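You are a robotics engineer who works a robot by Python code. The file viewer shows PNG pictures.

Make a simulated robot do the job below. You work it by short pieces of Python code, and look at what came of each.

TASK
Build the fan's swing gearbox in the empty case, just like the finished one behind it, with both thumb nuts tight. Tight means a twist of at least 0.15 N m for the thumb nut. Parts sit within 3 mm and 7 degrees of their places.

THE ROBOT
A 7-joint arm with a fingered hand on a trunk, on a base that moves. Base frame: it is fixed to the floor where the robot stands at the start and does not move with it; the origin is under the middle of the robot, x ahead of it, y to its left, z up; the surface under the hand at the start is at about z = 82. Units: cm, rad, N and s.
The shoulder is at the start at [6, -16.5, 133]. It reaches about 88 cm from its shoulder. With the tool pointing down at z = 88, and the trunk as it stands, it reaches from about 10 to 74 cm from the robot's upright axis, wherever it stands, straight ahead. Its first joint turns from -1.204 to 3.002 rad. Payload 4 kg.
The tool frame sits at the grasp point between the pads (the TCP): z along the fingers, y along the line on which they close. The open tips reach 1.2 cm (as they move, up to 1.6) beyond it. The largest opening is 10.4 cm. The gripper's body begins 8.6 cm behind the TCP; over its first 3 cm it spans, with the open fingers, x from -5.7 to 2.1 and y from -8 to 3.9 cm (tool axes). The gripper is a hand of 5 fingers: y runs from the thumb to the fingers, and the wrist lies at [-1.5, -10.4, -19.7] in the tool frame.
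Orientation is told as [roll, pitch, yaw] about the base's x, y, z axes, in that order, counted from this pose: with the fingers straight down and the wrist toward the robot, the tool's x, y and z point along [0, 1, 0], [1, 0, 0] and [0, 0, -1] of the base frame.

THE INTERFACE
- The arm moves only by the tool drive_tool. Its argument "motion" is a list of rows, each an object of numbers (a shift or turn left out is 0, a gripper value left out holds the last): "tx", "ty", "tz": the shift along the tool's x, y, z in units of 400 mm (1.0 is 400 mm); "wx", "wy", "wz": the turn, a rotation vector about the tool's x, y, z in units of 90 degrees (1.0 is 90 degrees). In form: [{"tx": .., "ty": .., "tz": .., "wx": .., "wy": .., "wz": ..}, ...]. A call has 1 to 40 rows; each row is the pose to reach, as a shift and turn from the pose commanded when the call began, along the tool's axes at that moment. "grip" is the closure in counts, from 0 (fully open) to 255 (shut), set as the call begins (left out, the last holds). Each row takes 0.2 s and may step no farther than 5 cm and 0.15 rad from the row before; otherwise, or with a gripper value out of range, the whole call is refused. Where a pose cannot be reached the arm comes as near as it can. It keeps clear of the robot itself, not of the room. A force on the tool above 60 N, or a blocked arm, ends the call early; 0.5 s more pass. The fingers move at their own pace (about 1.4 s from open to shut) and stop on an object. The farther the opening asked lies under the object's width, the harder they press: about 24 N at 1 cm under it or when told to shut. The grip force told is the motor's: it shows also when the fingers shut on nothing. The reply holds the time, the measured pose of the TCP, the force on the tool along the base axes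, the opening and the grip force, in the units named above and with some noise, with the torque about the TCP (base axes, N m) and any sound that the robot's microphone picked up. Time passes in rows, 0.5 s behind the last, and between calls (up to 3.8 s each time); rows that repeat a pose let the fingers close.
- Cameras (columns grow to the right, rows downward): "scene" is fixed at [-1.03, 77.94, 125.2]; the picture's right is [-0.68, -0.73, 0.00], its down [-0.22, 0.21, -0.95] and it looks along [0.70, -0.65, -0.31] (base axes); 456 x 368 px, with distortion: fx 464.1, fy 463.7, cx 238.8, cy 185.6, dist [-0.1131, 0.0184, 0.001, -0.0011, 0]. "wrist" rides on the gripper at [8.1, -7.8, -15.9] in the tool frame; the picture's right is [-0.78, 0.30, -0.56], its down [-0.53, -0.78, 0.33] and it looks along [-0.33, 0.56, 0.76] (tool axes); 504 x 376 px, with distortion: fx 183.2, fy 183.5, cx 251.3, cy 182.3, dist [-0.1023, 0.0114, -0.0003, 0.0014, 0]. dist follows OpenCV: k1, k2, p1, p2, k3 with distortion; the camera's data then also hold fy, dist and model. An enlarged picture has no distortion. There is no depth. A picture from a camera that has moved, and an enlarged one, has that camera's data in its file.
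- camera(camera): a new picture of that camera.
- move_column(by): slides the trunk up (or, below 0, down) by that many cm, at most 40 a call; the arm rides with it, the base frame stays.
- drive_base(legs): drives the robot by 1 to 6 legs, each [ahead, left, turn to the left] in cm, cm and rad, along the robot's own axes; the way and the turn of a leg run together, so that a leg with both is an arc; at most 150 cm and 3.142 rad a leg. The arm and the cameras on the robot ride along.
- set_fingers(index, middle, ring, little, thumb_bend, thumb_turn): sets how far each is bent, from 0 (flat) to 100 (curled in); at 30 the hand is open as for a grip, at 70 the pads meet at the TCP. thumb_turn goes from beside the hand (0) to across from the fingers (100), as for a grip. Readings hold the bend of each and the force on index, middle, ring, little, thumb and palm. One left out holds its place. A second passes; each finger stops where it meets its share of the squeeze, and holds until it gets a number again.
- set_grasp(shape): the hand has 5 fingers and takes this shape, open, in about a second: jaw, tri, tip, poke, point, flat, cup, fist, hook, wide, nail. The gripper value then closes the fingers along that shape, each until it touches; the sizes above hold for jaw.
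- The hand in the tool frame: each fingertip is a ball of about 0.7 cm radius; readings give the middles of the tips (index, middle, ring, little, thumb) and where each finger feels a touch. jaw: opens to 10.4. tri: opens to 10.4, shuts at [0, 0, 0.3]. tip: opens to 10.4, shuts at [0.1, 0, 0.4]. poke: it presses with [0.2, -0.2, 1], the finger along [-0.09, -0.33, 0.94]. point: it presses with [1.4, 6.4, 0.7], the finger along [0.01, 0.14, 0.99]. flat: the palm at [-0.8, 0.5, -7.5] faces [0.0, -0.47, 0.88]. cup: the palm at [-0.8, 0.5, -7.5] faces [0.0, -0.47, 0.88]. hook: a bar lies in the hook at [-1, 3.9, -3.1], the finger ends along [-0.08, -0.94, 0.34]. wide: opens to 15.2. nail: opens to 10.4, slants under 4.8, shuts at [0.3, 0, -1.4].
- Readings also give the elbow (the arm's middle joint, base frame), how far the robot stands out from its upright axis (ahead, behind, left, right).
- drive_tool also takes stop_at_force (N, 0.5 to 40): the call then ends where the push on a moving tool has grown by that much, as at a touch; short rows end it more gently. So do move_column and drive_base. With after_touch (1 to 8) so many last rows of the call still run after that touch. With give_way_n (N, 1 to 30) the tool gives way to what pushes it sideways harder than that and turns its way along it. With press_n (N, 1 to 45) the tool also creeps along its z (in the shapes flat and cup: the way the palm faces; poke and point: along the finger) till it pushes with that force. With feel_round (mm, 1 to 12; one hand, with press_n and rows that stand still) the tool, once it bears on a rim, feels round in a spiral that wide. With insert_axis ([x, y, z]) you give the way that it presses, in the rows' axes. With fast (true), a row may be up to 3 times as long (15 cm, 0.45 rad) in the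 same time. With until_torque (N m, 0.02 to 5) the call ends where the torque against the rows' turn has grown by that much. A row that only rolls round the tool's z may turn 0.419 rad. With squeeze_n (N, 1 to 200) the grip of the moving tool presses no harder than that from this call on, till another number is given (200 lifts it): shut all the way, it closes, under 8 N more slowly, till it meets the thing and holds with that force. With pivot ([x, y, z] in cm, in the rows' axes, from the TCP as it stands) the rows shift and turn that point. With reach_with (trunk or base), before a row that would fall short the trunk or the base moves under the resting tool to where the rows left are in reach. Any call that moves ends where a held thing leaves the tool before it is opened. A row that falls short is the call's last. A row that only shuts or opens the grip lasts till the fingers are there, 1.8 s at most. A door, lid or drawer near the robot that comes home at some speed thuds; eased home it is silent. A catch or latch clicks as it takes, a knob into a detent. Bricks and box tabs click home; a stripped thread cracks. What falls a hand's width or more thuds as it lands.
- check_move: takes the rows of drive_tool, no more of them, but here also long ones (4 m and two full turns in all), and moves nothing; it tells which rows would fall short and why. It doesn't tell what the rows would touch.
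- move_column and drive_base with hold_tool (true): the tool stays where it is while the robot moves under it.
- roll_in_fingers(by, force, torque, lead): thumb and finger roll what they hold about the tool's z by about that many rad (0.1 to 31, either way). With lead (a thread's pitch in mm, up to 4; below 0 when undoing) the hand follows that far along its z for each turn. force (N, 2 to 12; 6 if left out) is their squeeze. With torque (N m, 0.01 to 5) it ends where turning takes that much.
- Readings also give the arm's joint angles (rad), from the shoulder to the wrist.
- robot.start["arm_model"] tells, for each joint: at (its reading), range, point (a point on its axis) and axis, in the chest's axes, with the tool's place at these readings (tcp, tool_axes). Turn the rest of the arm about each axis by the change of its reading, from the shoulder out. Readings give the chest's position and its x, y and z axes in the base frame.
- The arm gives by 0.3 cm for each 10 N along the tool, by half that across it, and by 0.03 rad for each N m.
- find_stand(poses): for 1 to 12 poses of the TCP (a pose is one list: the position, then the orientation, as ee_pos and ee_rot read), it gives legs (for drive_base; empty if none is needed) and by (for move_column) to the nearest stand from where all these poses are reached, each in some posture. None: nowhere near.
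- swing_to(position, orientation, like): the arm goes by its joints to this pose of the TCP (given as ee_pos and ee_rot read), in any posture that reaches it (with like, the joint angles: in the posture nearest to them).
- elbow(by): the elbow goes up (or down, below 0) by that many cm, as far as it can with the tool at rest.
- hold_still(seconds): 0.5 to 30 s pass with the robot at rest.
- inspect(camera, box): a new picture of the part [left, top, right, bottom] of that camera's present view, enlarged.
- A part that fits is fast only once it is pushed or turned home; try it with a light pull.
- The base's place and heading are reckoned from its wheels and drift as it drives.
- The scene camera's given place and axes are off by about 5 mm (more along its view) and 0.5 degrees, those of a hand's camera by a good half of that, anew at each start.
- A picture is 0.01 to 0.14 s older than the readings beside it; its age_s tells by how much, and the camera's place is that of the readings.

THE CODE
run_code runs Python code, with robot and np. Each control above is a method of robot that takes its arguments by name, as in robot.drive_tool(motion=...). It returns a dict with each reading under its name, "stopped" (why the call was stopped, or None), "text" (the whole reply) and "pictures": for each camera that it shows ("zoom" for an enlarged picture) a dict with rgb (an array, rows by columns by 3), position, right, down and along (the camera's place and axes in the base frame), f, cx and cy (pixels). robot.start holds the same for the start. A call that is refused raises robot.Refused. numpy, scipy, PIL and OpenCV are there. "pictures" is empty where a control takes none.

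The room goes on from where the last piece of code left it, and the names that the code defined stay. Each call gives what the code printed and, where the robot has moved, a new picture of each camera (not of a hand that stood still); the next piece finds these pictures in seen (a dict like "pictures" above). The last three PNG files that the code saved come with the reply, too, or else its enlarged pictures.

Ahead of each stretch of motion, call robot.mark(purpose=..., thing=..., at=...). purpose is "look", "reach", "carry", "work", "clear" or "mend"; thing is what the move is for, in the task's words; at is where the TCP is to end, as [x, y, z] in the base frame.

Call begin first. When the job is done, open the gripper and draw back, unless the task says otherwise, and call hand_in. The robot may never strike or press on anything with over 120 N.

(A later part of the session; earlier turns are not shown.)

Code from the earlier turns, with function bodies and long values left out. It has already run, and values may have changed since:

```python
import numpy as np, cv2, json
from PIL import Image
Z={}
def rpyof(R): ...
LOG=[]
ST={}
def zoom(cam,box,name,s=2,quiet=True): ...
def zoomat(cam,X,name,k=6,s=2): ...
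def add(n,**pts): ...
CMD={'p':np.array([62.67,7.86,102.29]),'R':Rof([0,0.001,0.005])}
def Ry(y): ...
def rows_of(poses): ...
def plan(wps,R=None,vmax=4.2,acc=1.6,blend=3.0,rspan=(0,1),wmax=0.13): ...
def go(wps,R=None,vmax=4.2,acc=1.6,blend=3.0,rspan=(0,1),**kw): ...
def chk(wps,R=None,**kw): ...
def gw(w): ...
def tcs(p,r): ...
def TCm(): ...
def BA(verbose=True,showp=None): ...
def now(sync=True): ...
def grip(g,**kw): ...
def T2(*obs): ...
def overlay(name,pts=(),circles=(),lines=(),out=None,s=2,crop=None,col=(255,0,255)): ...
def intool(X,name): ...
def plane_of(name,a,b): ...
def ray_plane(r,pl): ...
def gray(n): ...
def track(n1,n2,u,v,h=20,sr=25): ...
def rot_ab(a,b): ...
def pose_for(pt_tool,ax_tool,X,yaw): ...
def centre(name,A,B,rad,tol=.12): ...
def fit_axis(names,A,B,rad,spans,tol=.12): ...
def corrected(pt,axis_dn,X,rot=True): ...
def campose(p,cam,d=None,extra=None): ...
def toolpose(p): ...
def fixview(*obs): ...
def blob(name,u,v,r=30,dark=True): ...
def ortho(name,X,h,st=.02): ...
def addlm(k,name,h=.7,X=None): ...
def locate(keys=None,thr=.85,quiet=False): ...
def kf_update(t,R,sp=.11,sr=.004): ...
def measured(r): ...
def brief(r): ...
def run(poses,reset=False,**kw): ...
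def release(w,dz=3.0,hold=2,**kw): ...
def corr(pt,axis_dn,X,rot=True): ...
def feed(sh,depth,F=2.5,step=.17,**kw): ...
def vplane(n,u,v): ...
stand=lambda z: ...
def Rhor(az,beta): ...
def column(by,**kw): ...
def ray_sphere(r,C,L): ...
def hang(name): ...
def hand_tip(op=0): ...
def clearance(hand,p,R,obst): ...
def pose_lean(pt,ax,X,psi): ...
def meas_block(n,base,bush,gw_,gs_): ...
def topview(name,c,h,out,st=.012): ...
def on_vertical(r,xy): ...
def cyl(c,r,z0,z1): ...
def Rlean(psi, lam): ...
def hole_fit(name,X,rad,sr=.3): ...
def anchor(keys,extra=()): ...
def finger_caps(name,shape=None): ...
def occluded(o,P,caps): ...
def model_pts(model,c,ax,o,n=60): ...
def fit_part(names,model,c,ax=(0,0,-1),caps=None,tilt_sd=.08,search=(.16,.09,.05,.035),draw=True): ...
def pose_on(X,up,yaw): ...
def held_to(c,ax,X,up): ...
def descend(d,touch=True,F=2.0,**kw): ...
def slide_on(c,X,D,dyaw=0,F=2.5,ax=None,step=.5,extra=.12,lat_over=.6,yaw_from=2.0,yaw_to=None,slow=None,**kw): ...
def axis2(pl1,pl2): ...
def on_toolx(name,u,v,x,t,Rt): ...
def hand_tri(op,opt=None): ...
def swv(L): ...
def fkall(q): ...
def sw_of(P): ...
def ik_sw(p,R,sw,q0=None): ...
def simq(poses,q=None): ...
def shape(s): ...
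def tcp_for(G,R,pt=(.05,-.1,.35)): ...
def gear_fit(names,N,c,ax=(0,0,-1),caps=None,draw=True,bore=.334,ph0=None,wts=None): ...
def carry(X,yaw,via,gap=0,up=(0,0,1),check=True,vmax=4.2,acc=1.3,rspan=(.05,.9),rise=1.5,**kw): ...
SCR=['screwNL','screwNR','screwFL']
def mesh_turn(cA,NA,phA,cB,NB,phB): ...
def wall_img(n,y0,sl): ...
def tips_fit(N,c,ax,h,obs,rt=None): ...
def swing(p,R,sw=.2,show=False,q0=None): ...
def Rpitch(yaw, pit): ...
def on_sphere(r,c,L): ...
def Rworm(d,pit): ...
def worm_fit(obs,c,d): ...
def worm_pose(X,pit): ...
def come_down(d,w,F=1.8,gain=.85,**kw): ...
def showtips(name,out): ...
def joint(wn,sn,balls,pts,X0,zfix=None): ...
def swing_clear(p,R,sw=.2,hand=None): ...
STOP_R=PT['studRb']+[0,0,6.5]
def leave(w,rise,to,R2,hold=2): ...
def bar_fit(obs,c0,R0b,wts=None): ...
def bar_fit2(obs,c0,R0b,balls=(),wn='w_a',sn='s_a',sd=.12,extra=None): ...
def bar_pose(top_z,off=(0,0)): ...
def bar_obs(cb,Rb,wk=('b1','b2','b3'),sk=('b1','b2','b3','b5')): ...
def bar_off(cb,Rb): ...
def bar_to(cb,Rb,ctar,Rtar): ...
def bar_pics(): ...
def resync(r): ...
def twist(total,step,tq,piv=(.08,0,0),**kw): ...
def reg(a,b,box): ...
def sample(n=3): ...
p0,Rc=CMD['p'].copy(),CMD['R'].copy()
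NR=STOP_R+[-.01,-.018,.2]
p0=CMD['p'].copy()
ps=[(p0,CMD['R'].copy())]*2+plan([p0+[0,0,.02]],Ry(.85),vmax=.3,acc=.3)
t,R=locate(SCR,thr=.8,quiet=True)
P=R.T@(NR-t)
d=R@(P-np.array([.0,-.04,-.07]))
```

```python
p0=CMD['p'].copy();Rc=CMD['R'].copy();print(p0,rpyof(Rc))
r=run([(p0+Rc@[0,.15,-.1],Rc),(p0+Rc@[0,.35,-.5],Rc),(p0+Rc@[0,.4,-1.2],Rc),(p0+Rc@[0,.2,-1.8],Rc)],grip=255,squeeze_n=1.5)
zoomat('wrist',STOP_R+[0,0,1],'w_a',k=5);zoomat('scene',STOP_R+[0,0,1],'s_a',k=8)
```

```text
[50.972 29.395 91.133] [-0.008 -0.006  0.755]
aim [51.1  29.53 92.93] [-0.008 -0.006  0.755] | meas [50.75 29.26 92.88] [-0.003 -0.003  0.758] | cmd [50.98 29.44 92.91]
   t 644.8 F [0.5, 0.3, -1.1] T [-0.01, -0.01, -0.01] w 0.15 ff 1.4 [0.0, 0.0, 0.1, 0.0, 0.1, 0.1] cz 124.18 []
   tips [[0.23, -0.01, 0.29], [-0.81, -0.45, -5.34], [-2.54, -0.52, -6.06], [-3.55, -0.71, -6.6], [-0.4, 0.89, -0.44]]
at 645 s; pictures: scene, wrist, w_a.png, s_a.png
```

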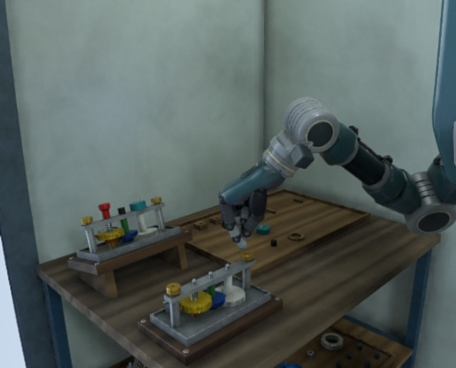

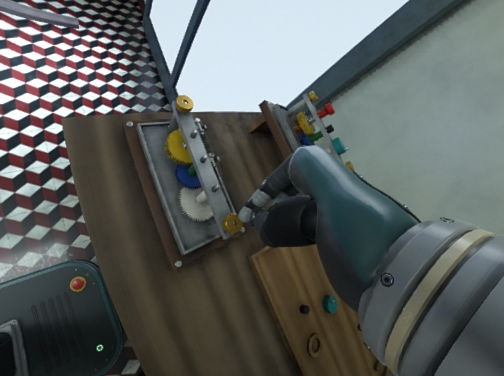

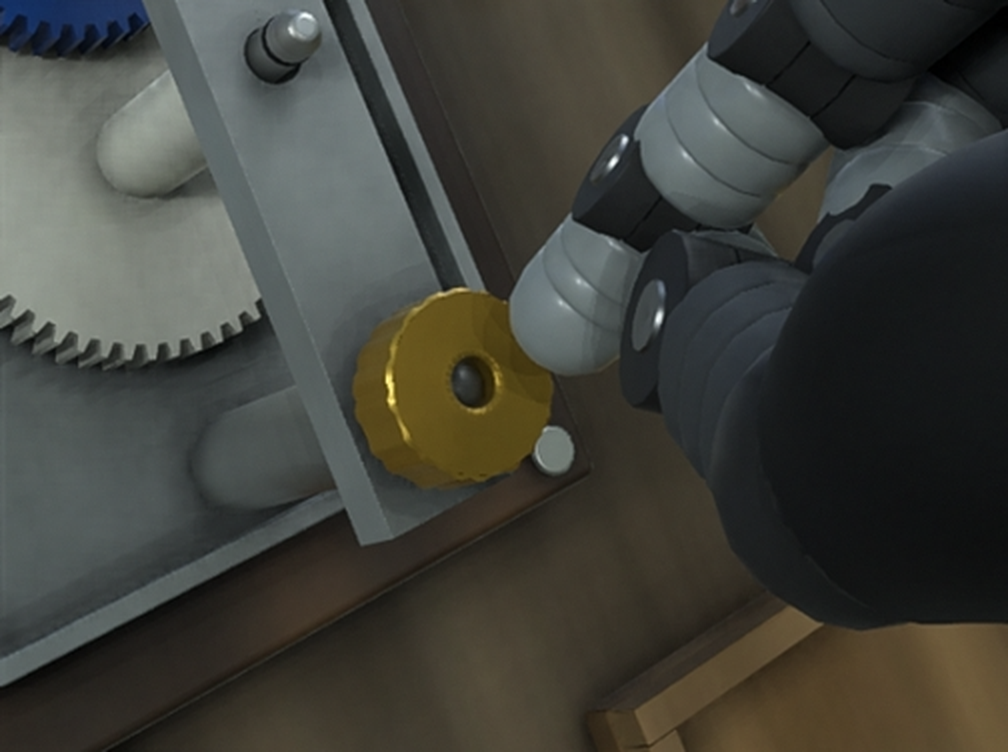

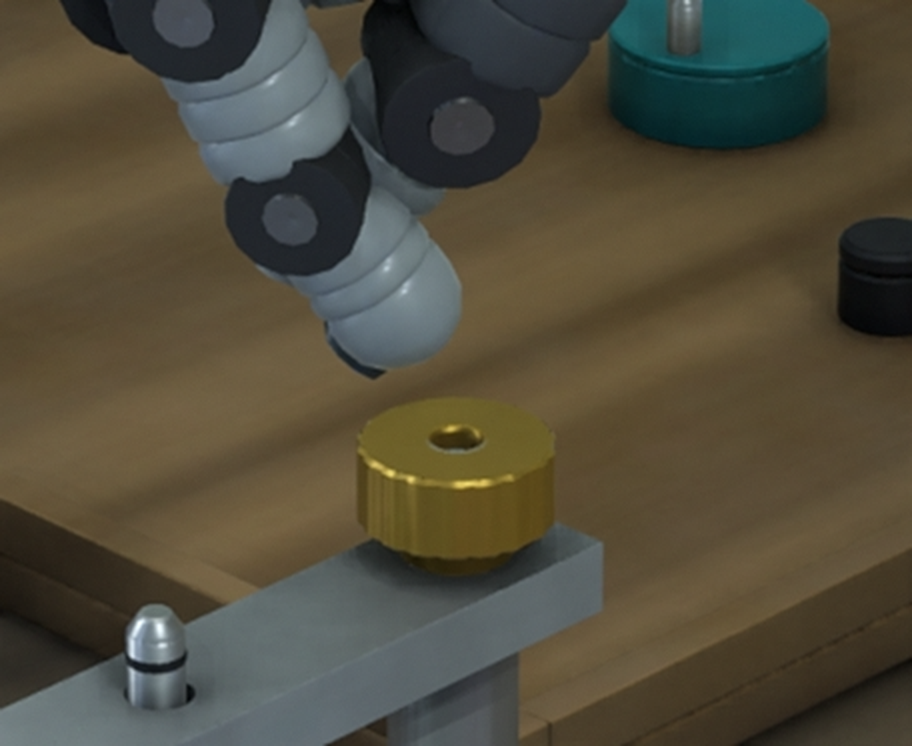

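```python
t,R=locate(SCR,thr=.8,quiet=True);R1=Ry(.7)
d=tcp_for(NR,R1,(.0,-.04,-.03))-t;print(d)
p0=CMD['p'].copy()
r=run(plan([p0+d*[1,1,0]+[0,0,.15]],R1,vmax=.25,acc=.15),grip=gw(2.9),squeeze_n=20)
if ST['gripper_width']>2.4:
    t,R=locate(SCR,thr=.8,quiet=True);d=tcp_for(NR,R1,(.0,-.04,-.03))-t;print(d)
    p0=CMD['p'].copy();D=-d[2]
    r=run([(p0+d*[1,1,0]*min(1,z/.5)-[0,0,z],R1) for z in (.2,.55,1.0,D-.4,D-.12,D)],stop_at_force=2)
t,R=locate(SCR,thr=.8,quiet=True);P=R.T@(NR-t);print(P)
zoomat('wrist',STOP_R+[0,0,0],'w_a',k=6);zoomat('scene',STOP_R+[0,0,-.1],'s_b0',k=14)
```

```text
used ['screwNL', 'screwNR', 'screwFL'] view 222 [-0.0319, -0.0407, 0.1037, 0.0, 0.0006, 0.0012] res [-0.5, -0.6, 0.4, 0.3, 0.3, 0.3]
  tool [50.75  29.173 92.99 ] [-0.003 -0.002  0.759]
[-0.704 -0.193 -1.737]
aim [50.28 29.24 93.06] [0.  0.  0.7] | meas [50.08 28.97 93.11] [ 0.001 -0.006  0.706] | cmd [50.28 29.24 93.06]
   t 646.2 F [0.9, -0.8, -0.3] T [-0.01, -0.01, -0.01] w 2.46 ff 0.0 [0.1, 0.1, 0.0, 0.1, 0.0, 0.1] cz 124.08 []
   tips [[0.01, 1.98, 0.47], [-0.93, -0.32, -4.71], [-2.48, -0.68, -5.57], [-3.63, -0.85, -6.24], [-0.18, -1.93, 0.2]]
  used ['screwNL', 'screwNR', 'screwFL'] view 223 [0.0173, 0.0412, 0.0377, 0.0004, 0.0014, 0.0024] res [-0.8, -1.1, 0.7, -0.3, 0.0, 1.3]
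  tool [50.058 29.031 93.085] [ 0.002 -0.005  0.708]
[-0.012 -0.051 -1.833]
aim [50.26 29.19 91.23] [0.  0.  0.7] | meas [50.05 28.99 91.31] [ 0.002 -0.004  0.708] | cmd [50.21 29.14 91.25]
   t 648.4 F [0.0, -0.5, 0.5] T [0.0, 0.01, -0.03] w 2.57 ff 0.1 [0.1, 0.0, 0.0, 0.0, 0.0, 0.1] cz 124.09 []
   tips [[0.01, 2.12, 0.47], [-0.93, -0.32, -4.71], [-2.48, -0.68, -5.57], [-3.63, -0.85, -6.24], [0.01, -2.17, 0.32]]
  used ['screwNL', 'screwNR'] view 224 [0.0276, 0.0348, 0.0274, 0.0009, -0.0009, 0.0017] res [-0.2, -0.0, 0.2, -0.1]
  tool [50.034 29.007 91.369] [ 0.002 -0.005  0.709]
[-0.028 -0.049  0.085]
at 648 s; pictures: scene, wrist, w_a.png, s_b0.png
```

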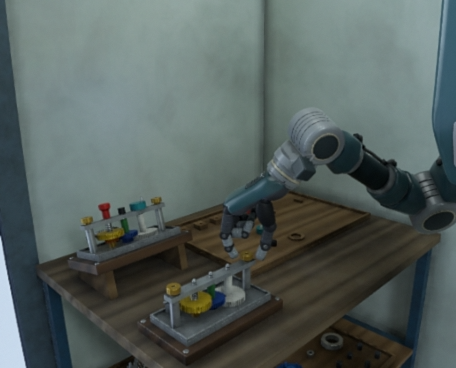

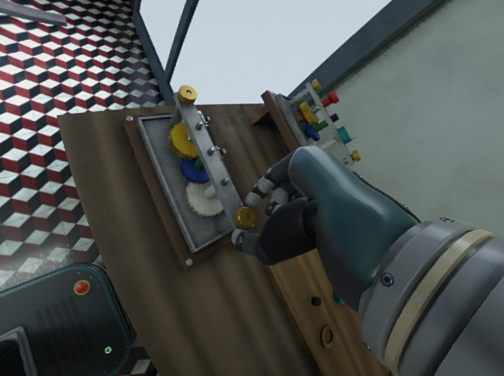

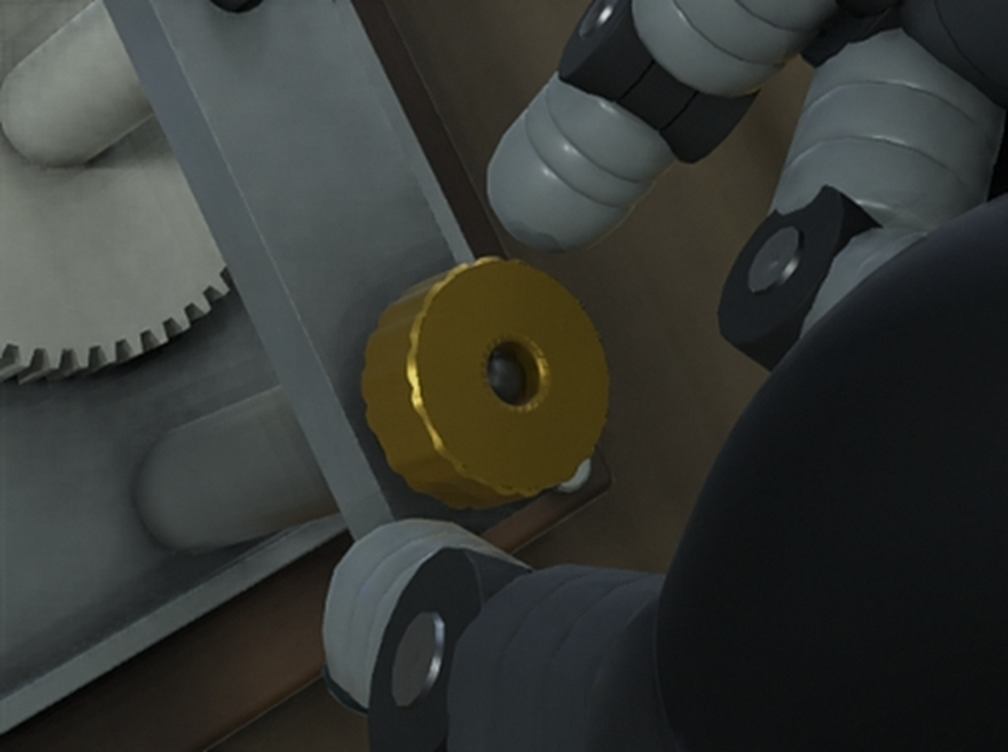

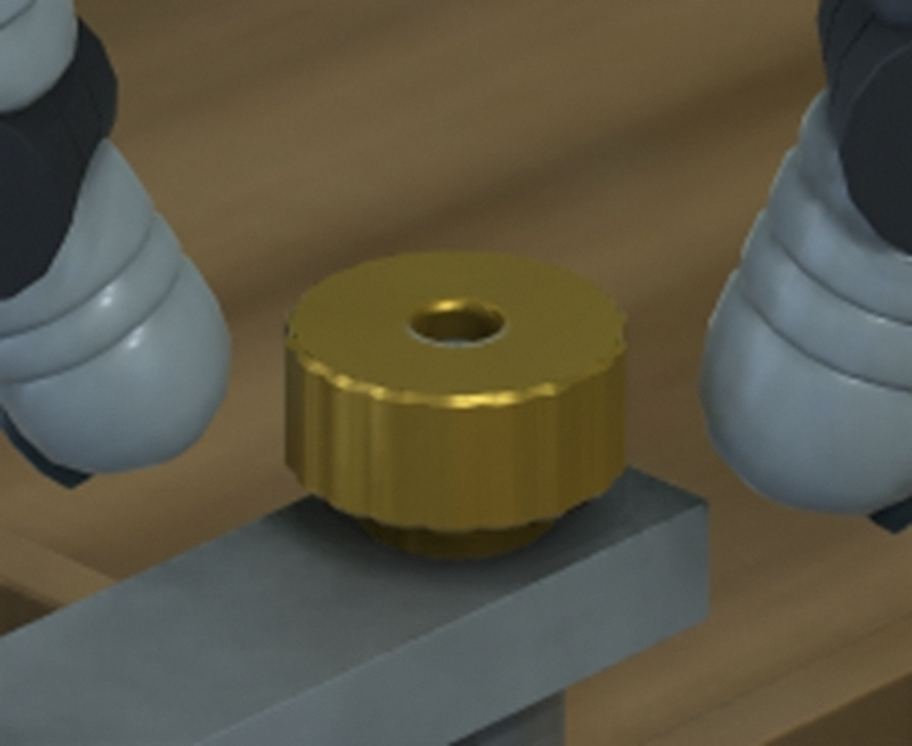

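```python
robot.mark(purpose='work',thing='thumb nut',at=[50.05,29.0,91.25])
r=run([(CMD['p']+[0,0,-.09],CMD['R'])],grip=255,squeeze_n=7)
tc=ST['touch'] if 'touch' in ST else None;print(tc)
T=np.array(ST['fingertips'])
if abs(T[4][0])<.2 and abs(T[0][0])<.25 and abs(r['force'][2])<2.5:
    r=run([(CMD['p'].copy(),CMD['R'].copy())]*3,grip=255,squeeze_n=24)
zoomat('wrist',STOP_R+[0,0,0],'w_a',k=6);zoomat('scene',STOP_R+[0,0,-.1],'s_b',k=14)
```

```text
aim [50.21 29.14 91.16] [ 0.001 -0.001  0.702] | meas [50.01 29.04 91.23] [ 0.    -0.003  0.707] | cmd [50.21 29.14 91.16]
   t 649.7 F [-0.7, -2.0, 0.5] T [-0.05, -0.01, -0.02] w 1.44 ff 7.4 [6.1, 0.0, 0.1, 0.0, 7.9, 0.1] cz 124.09 ['touch: [[0.07, 1.07, 0.42], -, -, -, [-0.06, -1.05, 0.32]]']
   tips [[0.0, 1.41, 0.4], [-0.82, -0.34, -5.11], [-2.45, -0.65, -6.04], [-3.55, -0.8, -6.57], [-0.01, -1.58, 0.28]]
[[0.07, 1.07, 0.42], None, None, None, [-0.06, -1.05, 0.32]]
aim [50.21 29.14 91.16] [ 0.001 -0.001  0.702] | meas [50.   29.01 91.22] [ 0.001 -0.003  0.705] | cmd [50.21 29.14 91.16]
   t 650.6 F [-1.8, -2.8, 1.3] T [-0.02, 0.02, -0.06] w 1.25 ff 23.2 [20.6, 0.1, 0.0, 0.0, 23.7, 0.0] cz 124.05 ['mean force: [-1.22, -2.82, 0.18]', 'touch: [[0.2, 1.0, 0.38], -, -, -, [0.01, -1.0, 0.26]]']
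   tips [[0.04, 1.38, 0.37], [-0.92, -0.24, -5.74], [-2.5, -0.5, -6.45], [-3.67, -0.52, -6.97], [0.04, -1.51, 0.3]]
at 651 s; pictures: scene, wrist, w_a.png, s_b.png
```

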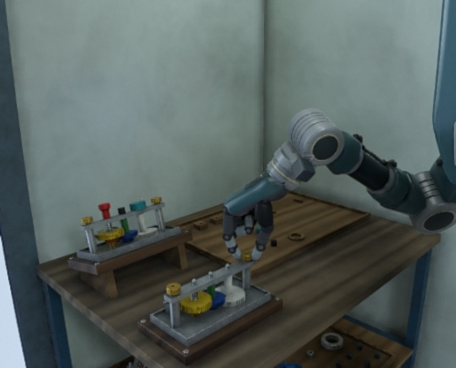

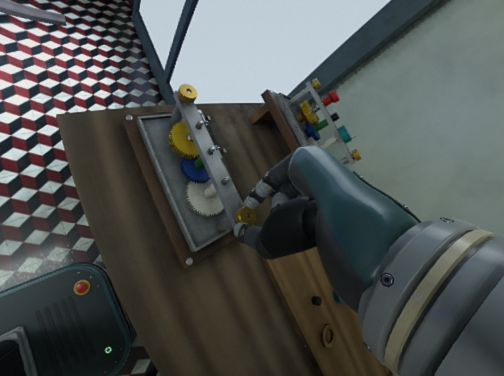

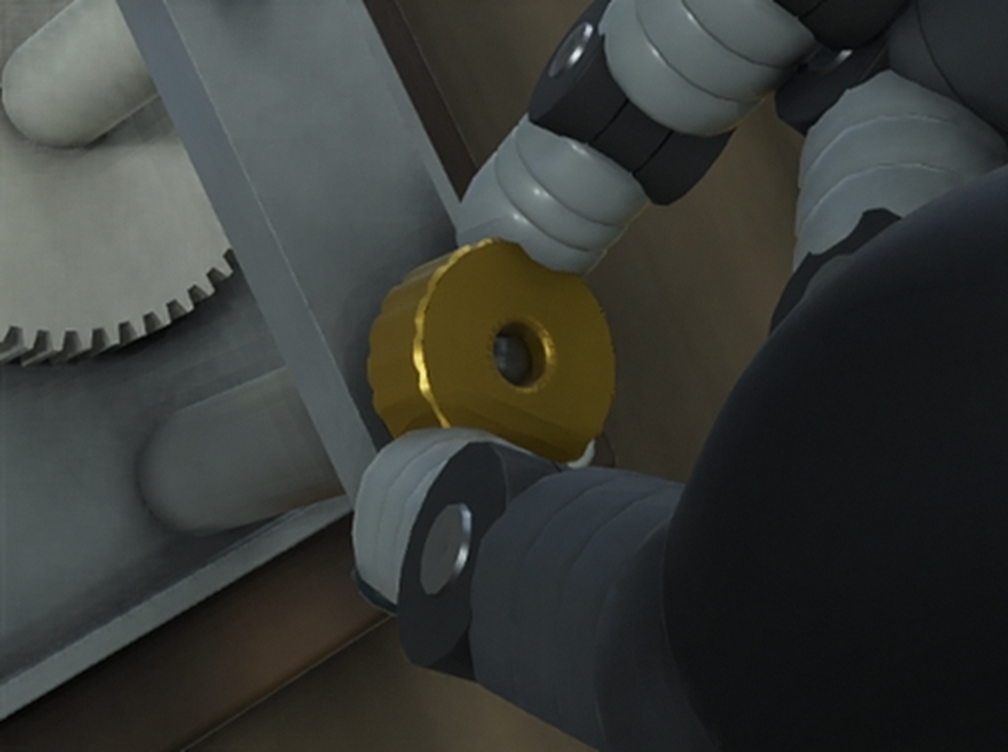

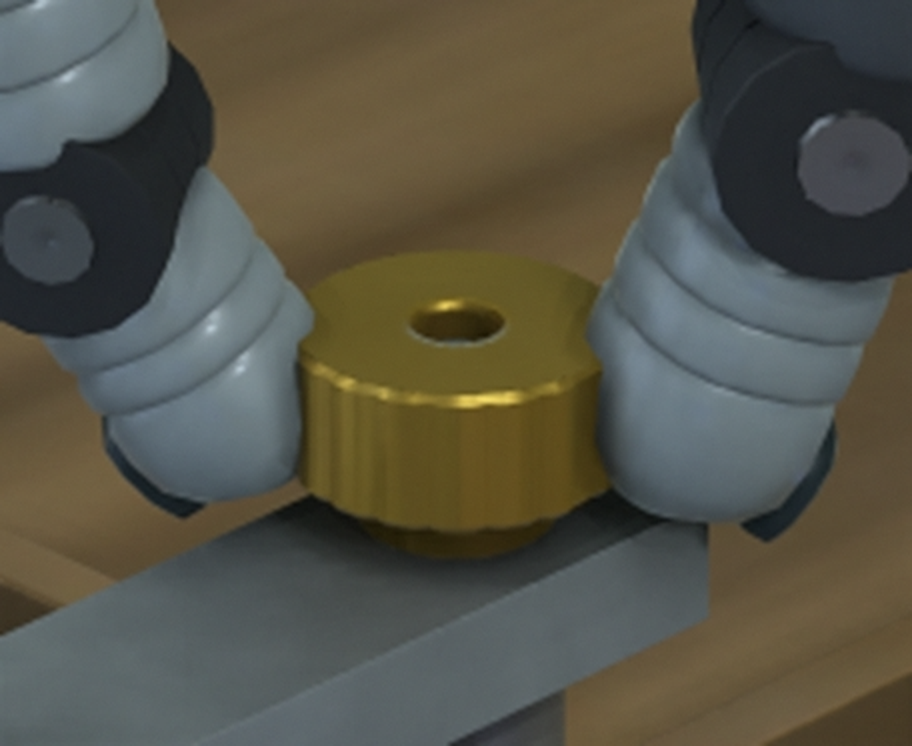

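```python
r=twist(.62,.035,.26,piv=(0,0,0))
sample(2)
zoomat('wrist',STOP_R+[0,0,0],'w_a',k=6);zoomat('scene',STOP_R+[0,0,-.1],'s_b',k=14);print(ST['joint angles'])
```

```text
meas [50.04 29.06 91.21] [-0.     0.001  0.09 ]
   t 654.6 F [-1.9, -2.8, 0.8] T [-0.02, 0.08, 0.09] w 1.22 ff 24.1 [21.8, 0.0, 0.1, 0.0, 25.0, 0.0] cz 124.12 ['touch: [[0.03, 0.96, 0.41], -, -, -, [0.05, -1.12, 0.3]]']
   tips [[0.12, 1.32, 0.42], [-0.8, -0.25, -5.91], [-2.5, -0.39, -6.63], [-3.67, -0.52, -6.97], [0.04, -1.51, 0.3]]
655.1 T [0.01, 0.01, 0.11] F [-1.7, -2.59, 0.75] [22.1, 0.0, 0.0, 0.0, 24.8, 0.1] [[0.12, 1.32, 0.42], [-0.8, -0.25, -5.91], [0.04, -1.51, 0.3]] ['touch: [[-0.01, 1.06, 0.41], -, -, -, [0.03, -1.07, 0.29]]']
655.6 T [-0.03, 0.03, 0.08] F [-2.04, -2.87, 1.16] [22.0, 0.1, 0.0, 0.0, 24.9, 0.0] [[0.12, 1.32, 0.42], [-0.8, -0.25, -5.91], [0.04, -1.51, 0.3]] ['touch: [[0.06, 0.92, 0.48], -, -, -, [0.01, -1.19, 0.3]]']
[0.457, 0.019, -1.086, 2.039, -0.14, -1.888, 0.963]
at 656 s; pictures: scene, wrist, w_a.png, s_b.png
```

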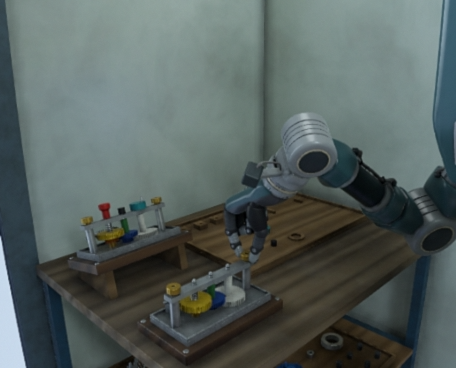

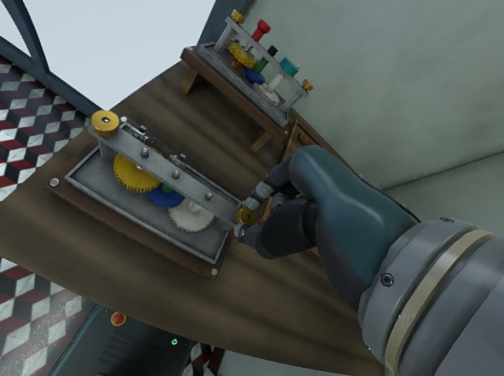

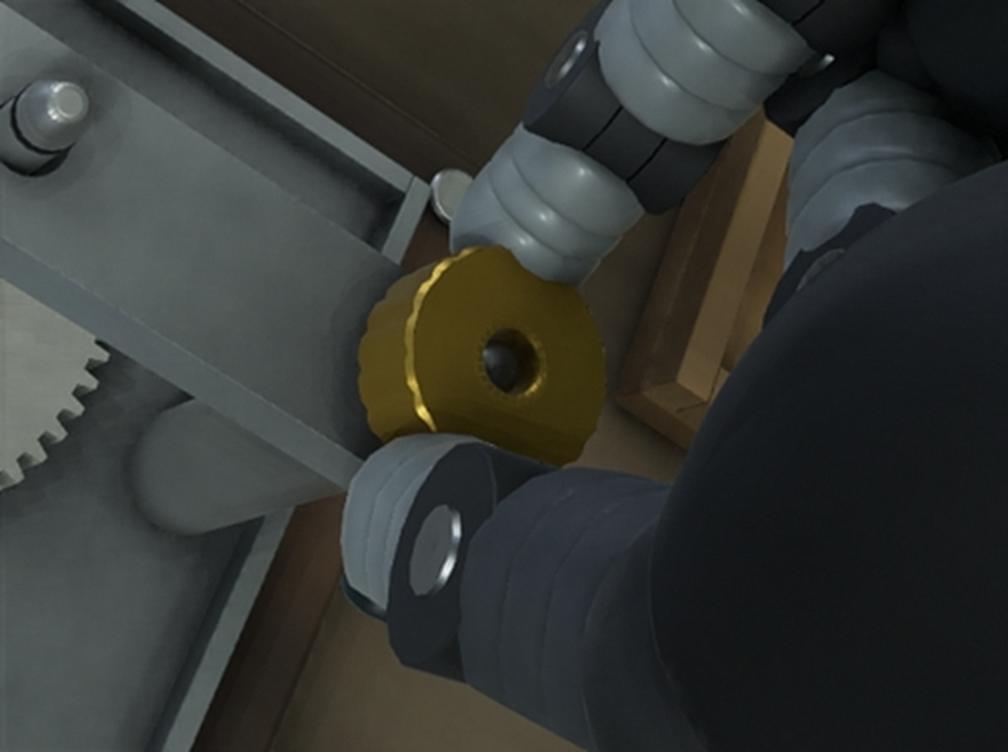

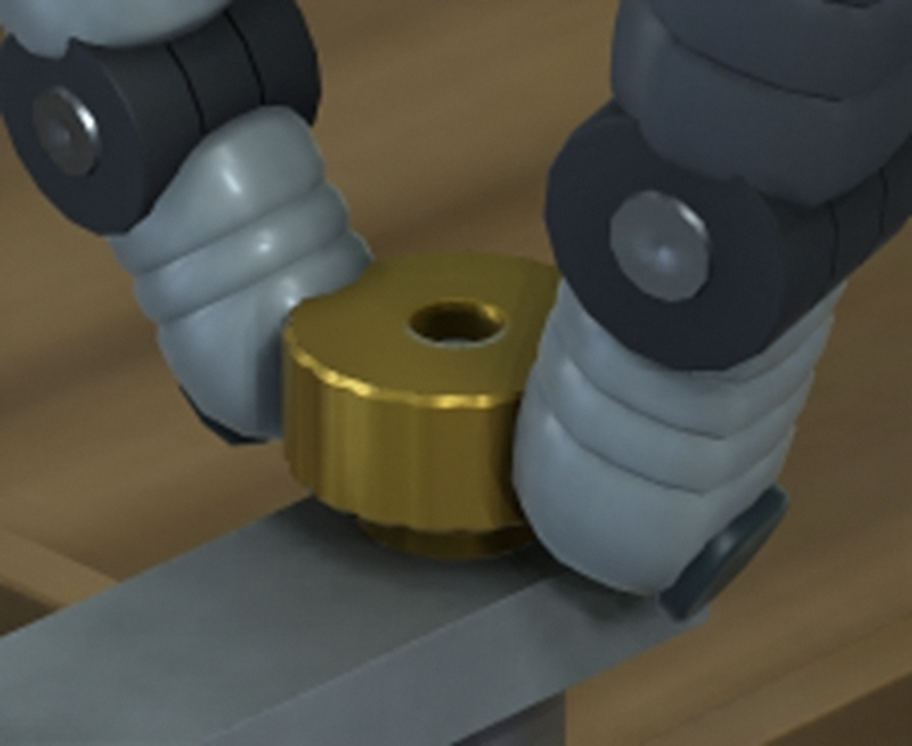

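```python
Z['s_p']=Z['s_b']
p0=CMD['p'].copy()
ps=[(p0,CMD['R'].copy())]*3+plan([p0+[0,0,.03]],Ry(.68),vmax=.3,acc=.3)
r=run(ps,grip=gw(2.7),squeeze_n=20)
t,R=locate(SCR,thr=.8,quiet=True);P=R.T@(NR-t);print(P)
zoomat('scene',STOP_R+[0,0,-.1],'s_b0',k=14)
d=R@(P-np.array([-.02,-.04,-.03]))
if np.linalg.norm(d)<.25:
    r=run([(CMD['p']+d*.8,Ry(.68))],grip=255,squeeze_n=7)
    T=np.array(ST['fingertips'])
    if abs(T[4][0])<.2 and abs(T[0][0])<.25 and abs(r['force'][2])<2.5:
        r=run([(CMD['p'].copy(),CMD['R'].copy())]*3,grip=255,squeeze_n=24)
zoomat('scene',STOP_R+[0,0,-.1],'s_b',k=14)
```

```text
aim [50.21 29.14 91.19] [0.   0.   0.68] | meas [50.18 29.07 91.37] [-0.002 -0.001  0.685] | cmd [50.21 29.14 91.19]
   t 658.6 F [0.4, 0.1, -0.2] T [0.03, 0.0, 0.0] w 2.85 ff 0.0 [0.0, 0.1, 0.0, 0.0, 0.1, 0.1] cz 124.17 []
   tips [[-0.01, 2.13, 0.36], [-0.92, -0.49, -4.72], [-2.56, -0.68, -5.48], [-3.67, -0.88, -6.27], [-0.09, -2.27, 0.23]]
  used ['screwNL', 'screwNR'] view 230 [0.0059, 0.0242, -0.0229, 0.0001, -0.0, 0.0012] res [-0.1, 0.2, 0.1, -0.2]
  tool [50.156 29.035 91.334] [-0.003 -0.     0.686]
[ 0.027 -0.16   0.051]
aim [50.11 29.11 91.13] [0.   0.   0.68] | meas [50.04 29.01 91.25] [-0.002  0.002  0.683] | cmd [50.11 29.11 91.13]
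   t 659.3 F [-0.4, -0.3, 1.3] T [-0.01, -0.02, -0.03] w 1.73 ff 1.8 [1.0, 0.0, 0.0, 0.1, 1.1, 0.1] cz 124.17 ['touch: [[0.1, 1.03, 0.39], -, -, -, [0.04, -1.0, 0.34]]']
   tips [[0.12, 1.61, 0.42], [-0.92, -0.49, -4.72], [-2.56, -0.68, -5.48], [-3.67, -0.88, -6.27], [0.02, -1.72, 0.27]]
aim [50.11 29.11 91.13] [0.   0.   0.68] | meas [50.07 28.98 91.21] [-0.002  0.     0.683] | cmd [50.11 29.11 91.13]
   t 660.4 F [-0.3, 0.8, -0.2] T [0.03, -0.03, -0.04] w 1.53 ff 23.8 [21.8, 0.0, 0.0, 0.1, 21.8, 0.0] cz 124.17 ['mean force: [0.23, 0.16, 0.28]', 'touch: [[0.14, 1.03, 0.39], -, -, -, [-0.01, -0.95, 0.19]]']
   tips [[0.13, 1.43, 0.41], [-0.94, -0.25, -5.34], [-2.49, -0.72, -6.36], [-3.65, -0.76, -6.77], [0.02, -1.49, 0.22]]
at 660 s; pictures: scene, wrist, s_b0.png, s_b.png
```

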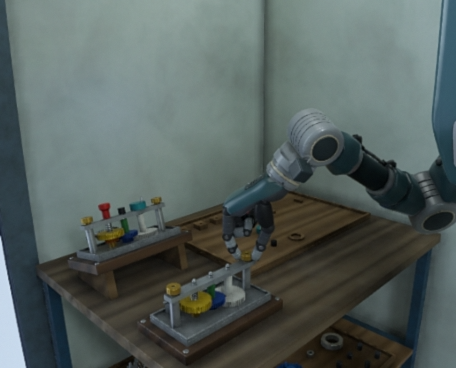

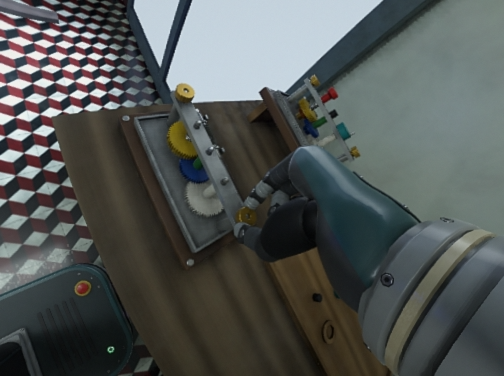

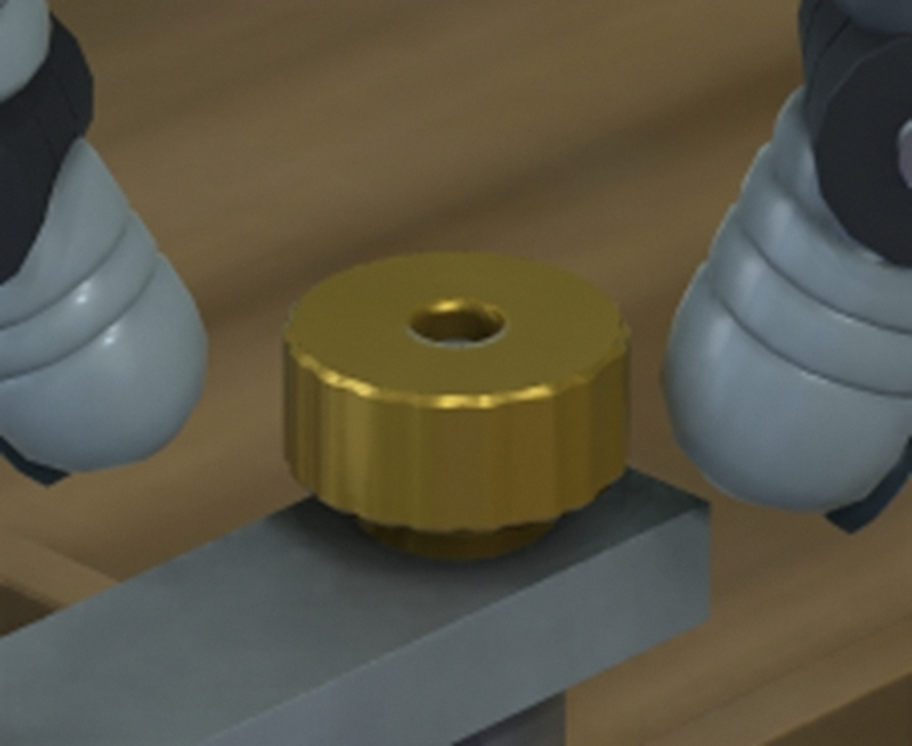

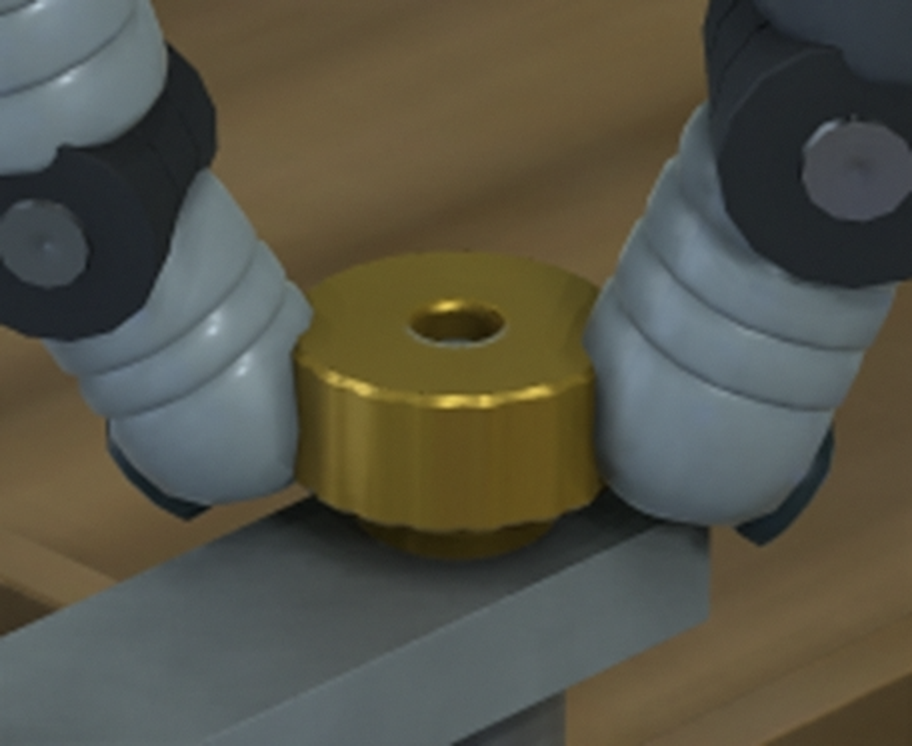

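```python
r=twist(.58,.035,.25,piv=(0,0,0))
sample(2)
zoomat('scene',STOP_R+[0,0,-.1],'s_b',k=14);print(ST['joint angles'])
```

```text
meas [50.09 29.   91.24] [ 0.006 -0.002  0.112]
   t 664.1 F [-1.1, -1.9, 0.2] T [0.03, -0.03, 0.16] w 1.43 ff 23.5 [22.1, 0.1, 0.0, 0.0, 22.7, 0.0] cz 124.16 ['touch: [[0.12, 0.96, 0.43], -, -, -, [0.08, -1.07, 0.29]]']
   tips [[0.05, 1.29, 0.4], [-0.88, -0.22, -5.9], [-2.55, -0.39, -6.61], [-3.81, -0.52, -7.1], [0.02, -1.49, 0.22]]
664.6 T [0.0, 0.0, 0.07] F [-0.06, -1.13, 0.16] [22.1, 0.1, 0.0, 0.0, 22.6, 0.1] [[0.05, 1.29, 0.4], [-0.88, -0.22, -5.9], [0.02, -1.49, 0.22]] ['touch: [[0.12, 1.03, 0.43], -, -, -, [0.15, -1.14, 0.24]]']
665.1 T [0.0, -0.01, 0.1] F [-0.03, -1.52, 0.39] [22.0, 0.1, 0.0, 0.0, 22.7, 0.0] [[0.05, 1.29, 0.4], [-0.88, -0.22, -5.9], [0.02, -1.49, 0.22]] ['touch: [[0.13, 0.97, 0.41], -, -, -, [0.1, -1.17, 0.26]]']
[0.45, 0.028, -1.08, 2.051, -0.133, -1.871, 0.944]
at 665 s; pictures: scene, wrist, s_b.png
```

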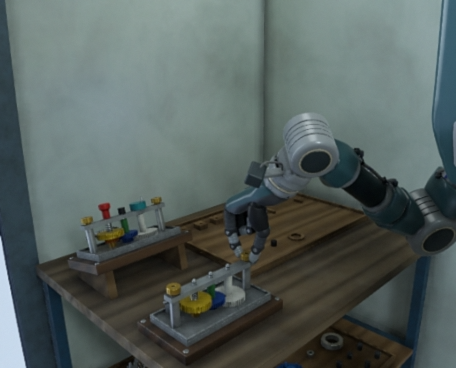

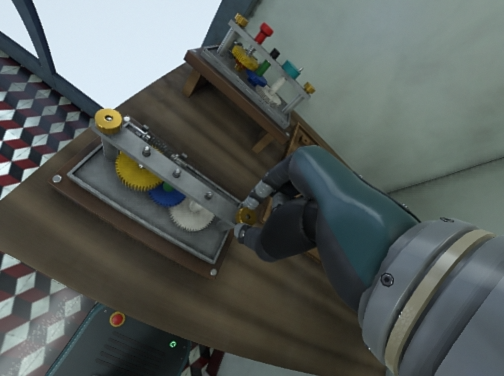

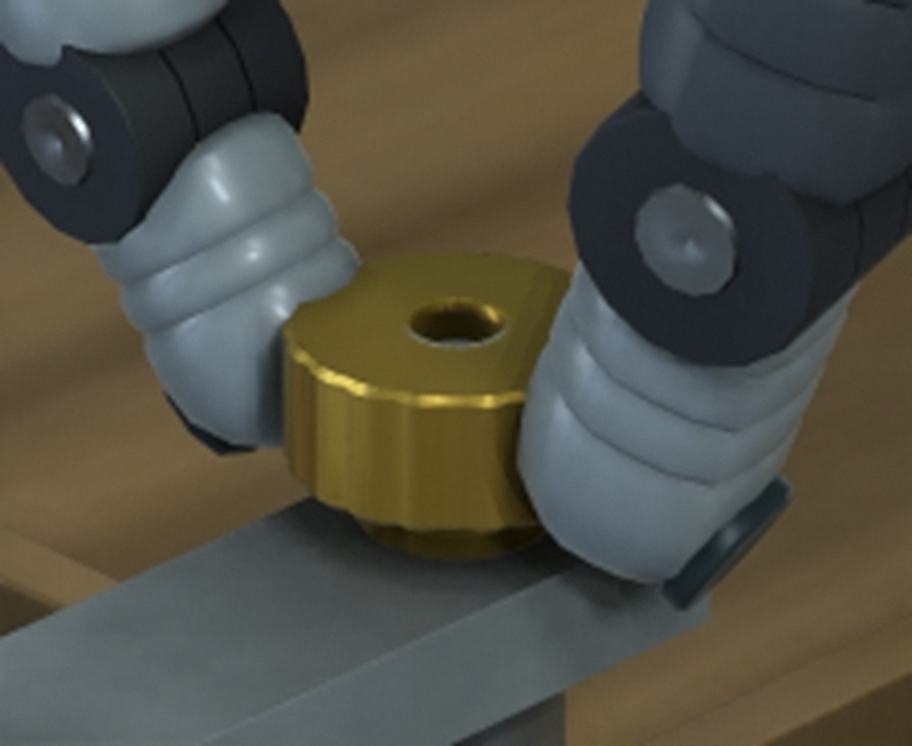

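```python
for a in ['s_p','s_b0']:
    print(a,'hole',reg(a,'s_b',(404,318,510,356)),'collar',reg(a,'s_b',(370,535,500,570)),'bridge edge',reg(a,'s_b',(200,660,420,720)),'spacer',reg(a,'s_b',(470,680,600,725)))
ims=[]
for n in ['s_p','s_b0','s_b']:
    im=Image.fromarray(np.asarray(Z[n]['rgb']).astype(np.uint8)).crop((135,170,320,285));ims.append(np.array(im.resize((925,575),Image.BICUBIC))[100:480])
Image.fromarray(np.clip(np.vstack(ims).astype(float)*1.5,0,255).astype(np.uint8)).save('cmp.png')
```

```text
s_p hole (array([-0.05,  0.33]), 0.99) collar (array([ 3.25, -0.29]), 0.91) bridge edge (array([-0.13, -0.14]), 0.95) spacer (array([0.61, 0.4 ]), 0.99)
s_b0 hole (array([-0.69,  0.38]), 0.96) collar (array([-0.98,  0.25]), 0.92) bridge edge (array([-0.52, -0.32]), 0.93) spacer (array([-0.01,  0.06]), 0.99)
at 665 s; pictures: cmp.png
```

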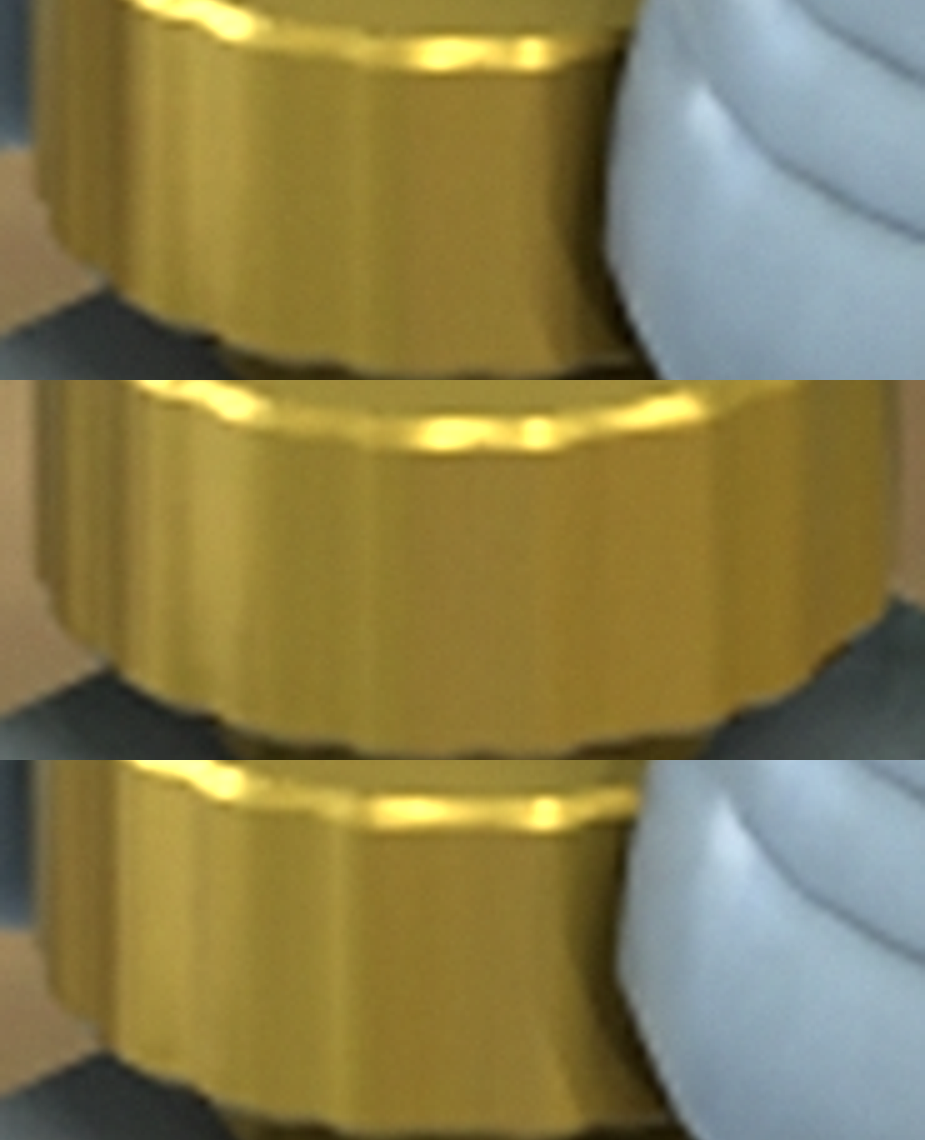

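```python
import inspect as _ins
print(NR, SCR)
zoomat('wrist',NR-[0,0,.4],'w_c0',k=6,s=0);zoomat('scene',NR-[0,0,.4],'s_c0',k=12,s=0)
from PIL import Image
a=np.array(Image.fromarray(Z['w_c0']['rgb']).resize((1008,752),Image.BICUBIC));Image.fromarray(a).save('w_c0.png')
b=np.array(Image.fromarray(Z['s_c0']['rgb']).resize((912,736),Image.BICUBIC));Image.fromarray(b).save('s_c0.png')
```

```text
[50.015 28.954 91.283] ['screwNL', 'screwNR', 'screwFL']
at 665 s; pictures: w_c0.png, s_c0.png
```

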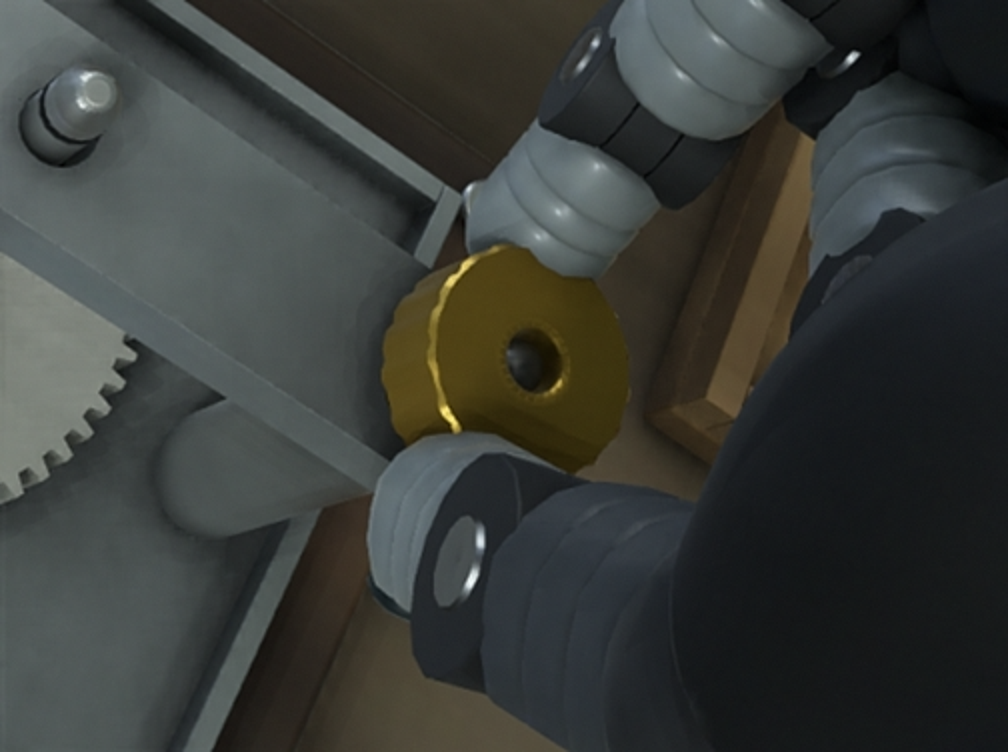

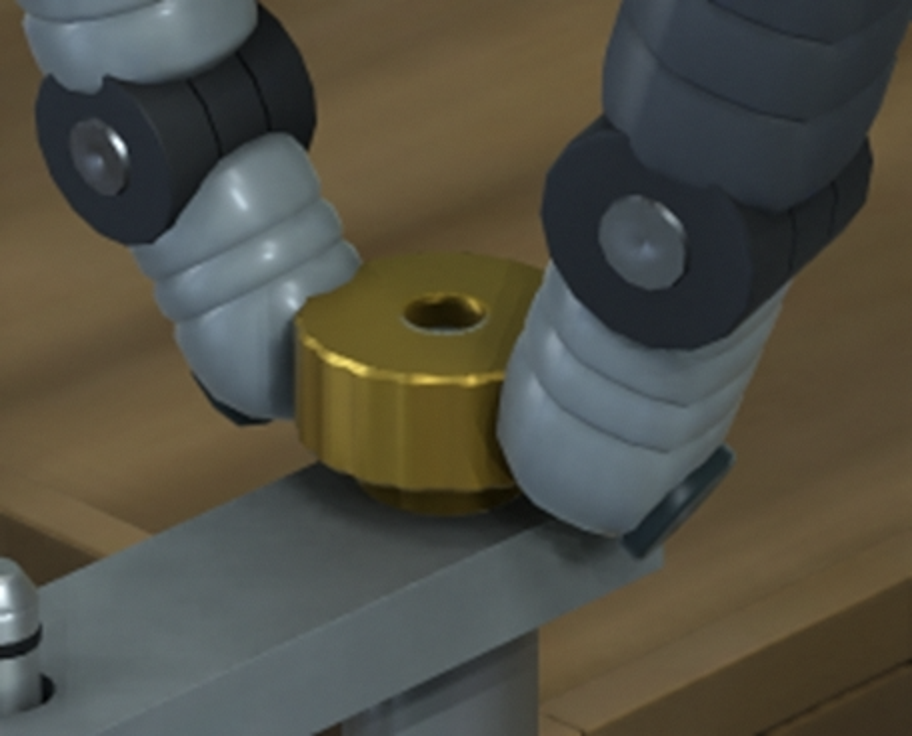

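```python
def backturn(yaw,w=2.7,dp=(0,0,0)):
    p0,Rc=CMD['p'].copy(),CMD['R'].copy();y0=rpyof(Rc)[2];n=int(np.ceil(abs(yaw-y0)/.135))
    ps=[(p0,Rc)]*3+[(p0+np.array(dp)*f,Ry(y0+(yaw-y0)*f)) for f in np.linspace(0,1,n+1)[1:]]
    return run(ps,grip=gw(w),squeeze_n=20)
robot.mark(purpose='work',thing='right thumb nut',at=[50.05,29.0,91.2])
r=backturn(.70,dp=(-.06,-.08,-.06))
t,R=locate(SCR,thr=.8,quiet=True);print('nut in tool',(R.T@(NR-t)).round(3))
zoomat('scene',NR-[0,0,.4],'s_c1',k=12,s=0)
print(reg('s_c0','s_c1',(400,280,500,350)),reg('s_c0','s_c1',(100,560,400,720)))
```

```text
aim [50.05 29.03 91.07] [0.  0.  0.7] | meas [49.97 28.92 91.12] [-0.003 -0.     0.707] | cmd [50.05 29.03 91.07]
   t 668.0 F [0.2, 0.6, 0.4] T [-0.03, -0.02, 0.01] w 2.82 ff 0.0 [0.0, 0.0, 0.0, 0.0, 0.0, 0.1] cz 124.25 []
   tips [[-0.07, 2.01, 0.32], [-0.88, -0.48, -4.81], [-2.48, -0.76, -5.61], [-3.54, -0.78, -6.1], [0.02, -2.17, 0.3]]
  used ['screwNL', 'screwNR'] view 236 [-0.0313, -0.0605, 0.0646, -0.0006, 0.0004, -0.0006] res [-0.0, -0.3, 0.1, 0.4]
  tool [49.962 28.893 91.18 ] [-0.004  0.001  0.708]
nut in tool [ 0.012  0.08  -0.103]
(array([1.6 , 0.95]), 0.76) (array([2.04, 0.32]), 0.88)
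at 668 s; pictures: scene, wrist, 2391_zoom.png, 2393_zoom.png, 2395_zoom.png
```

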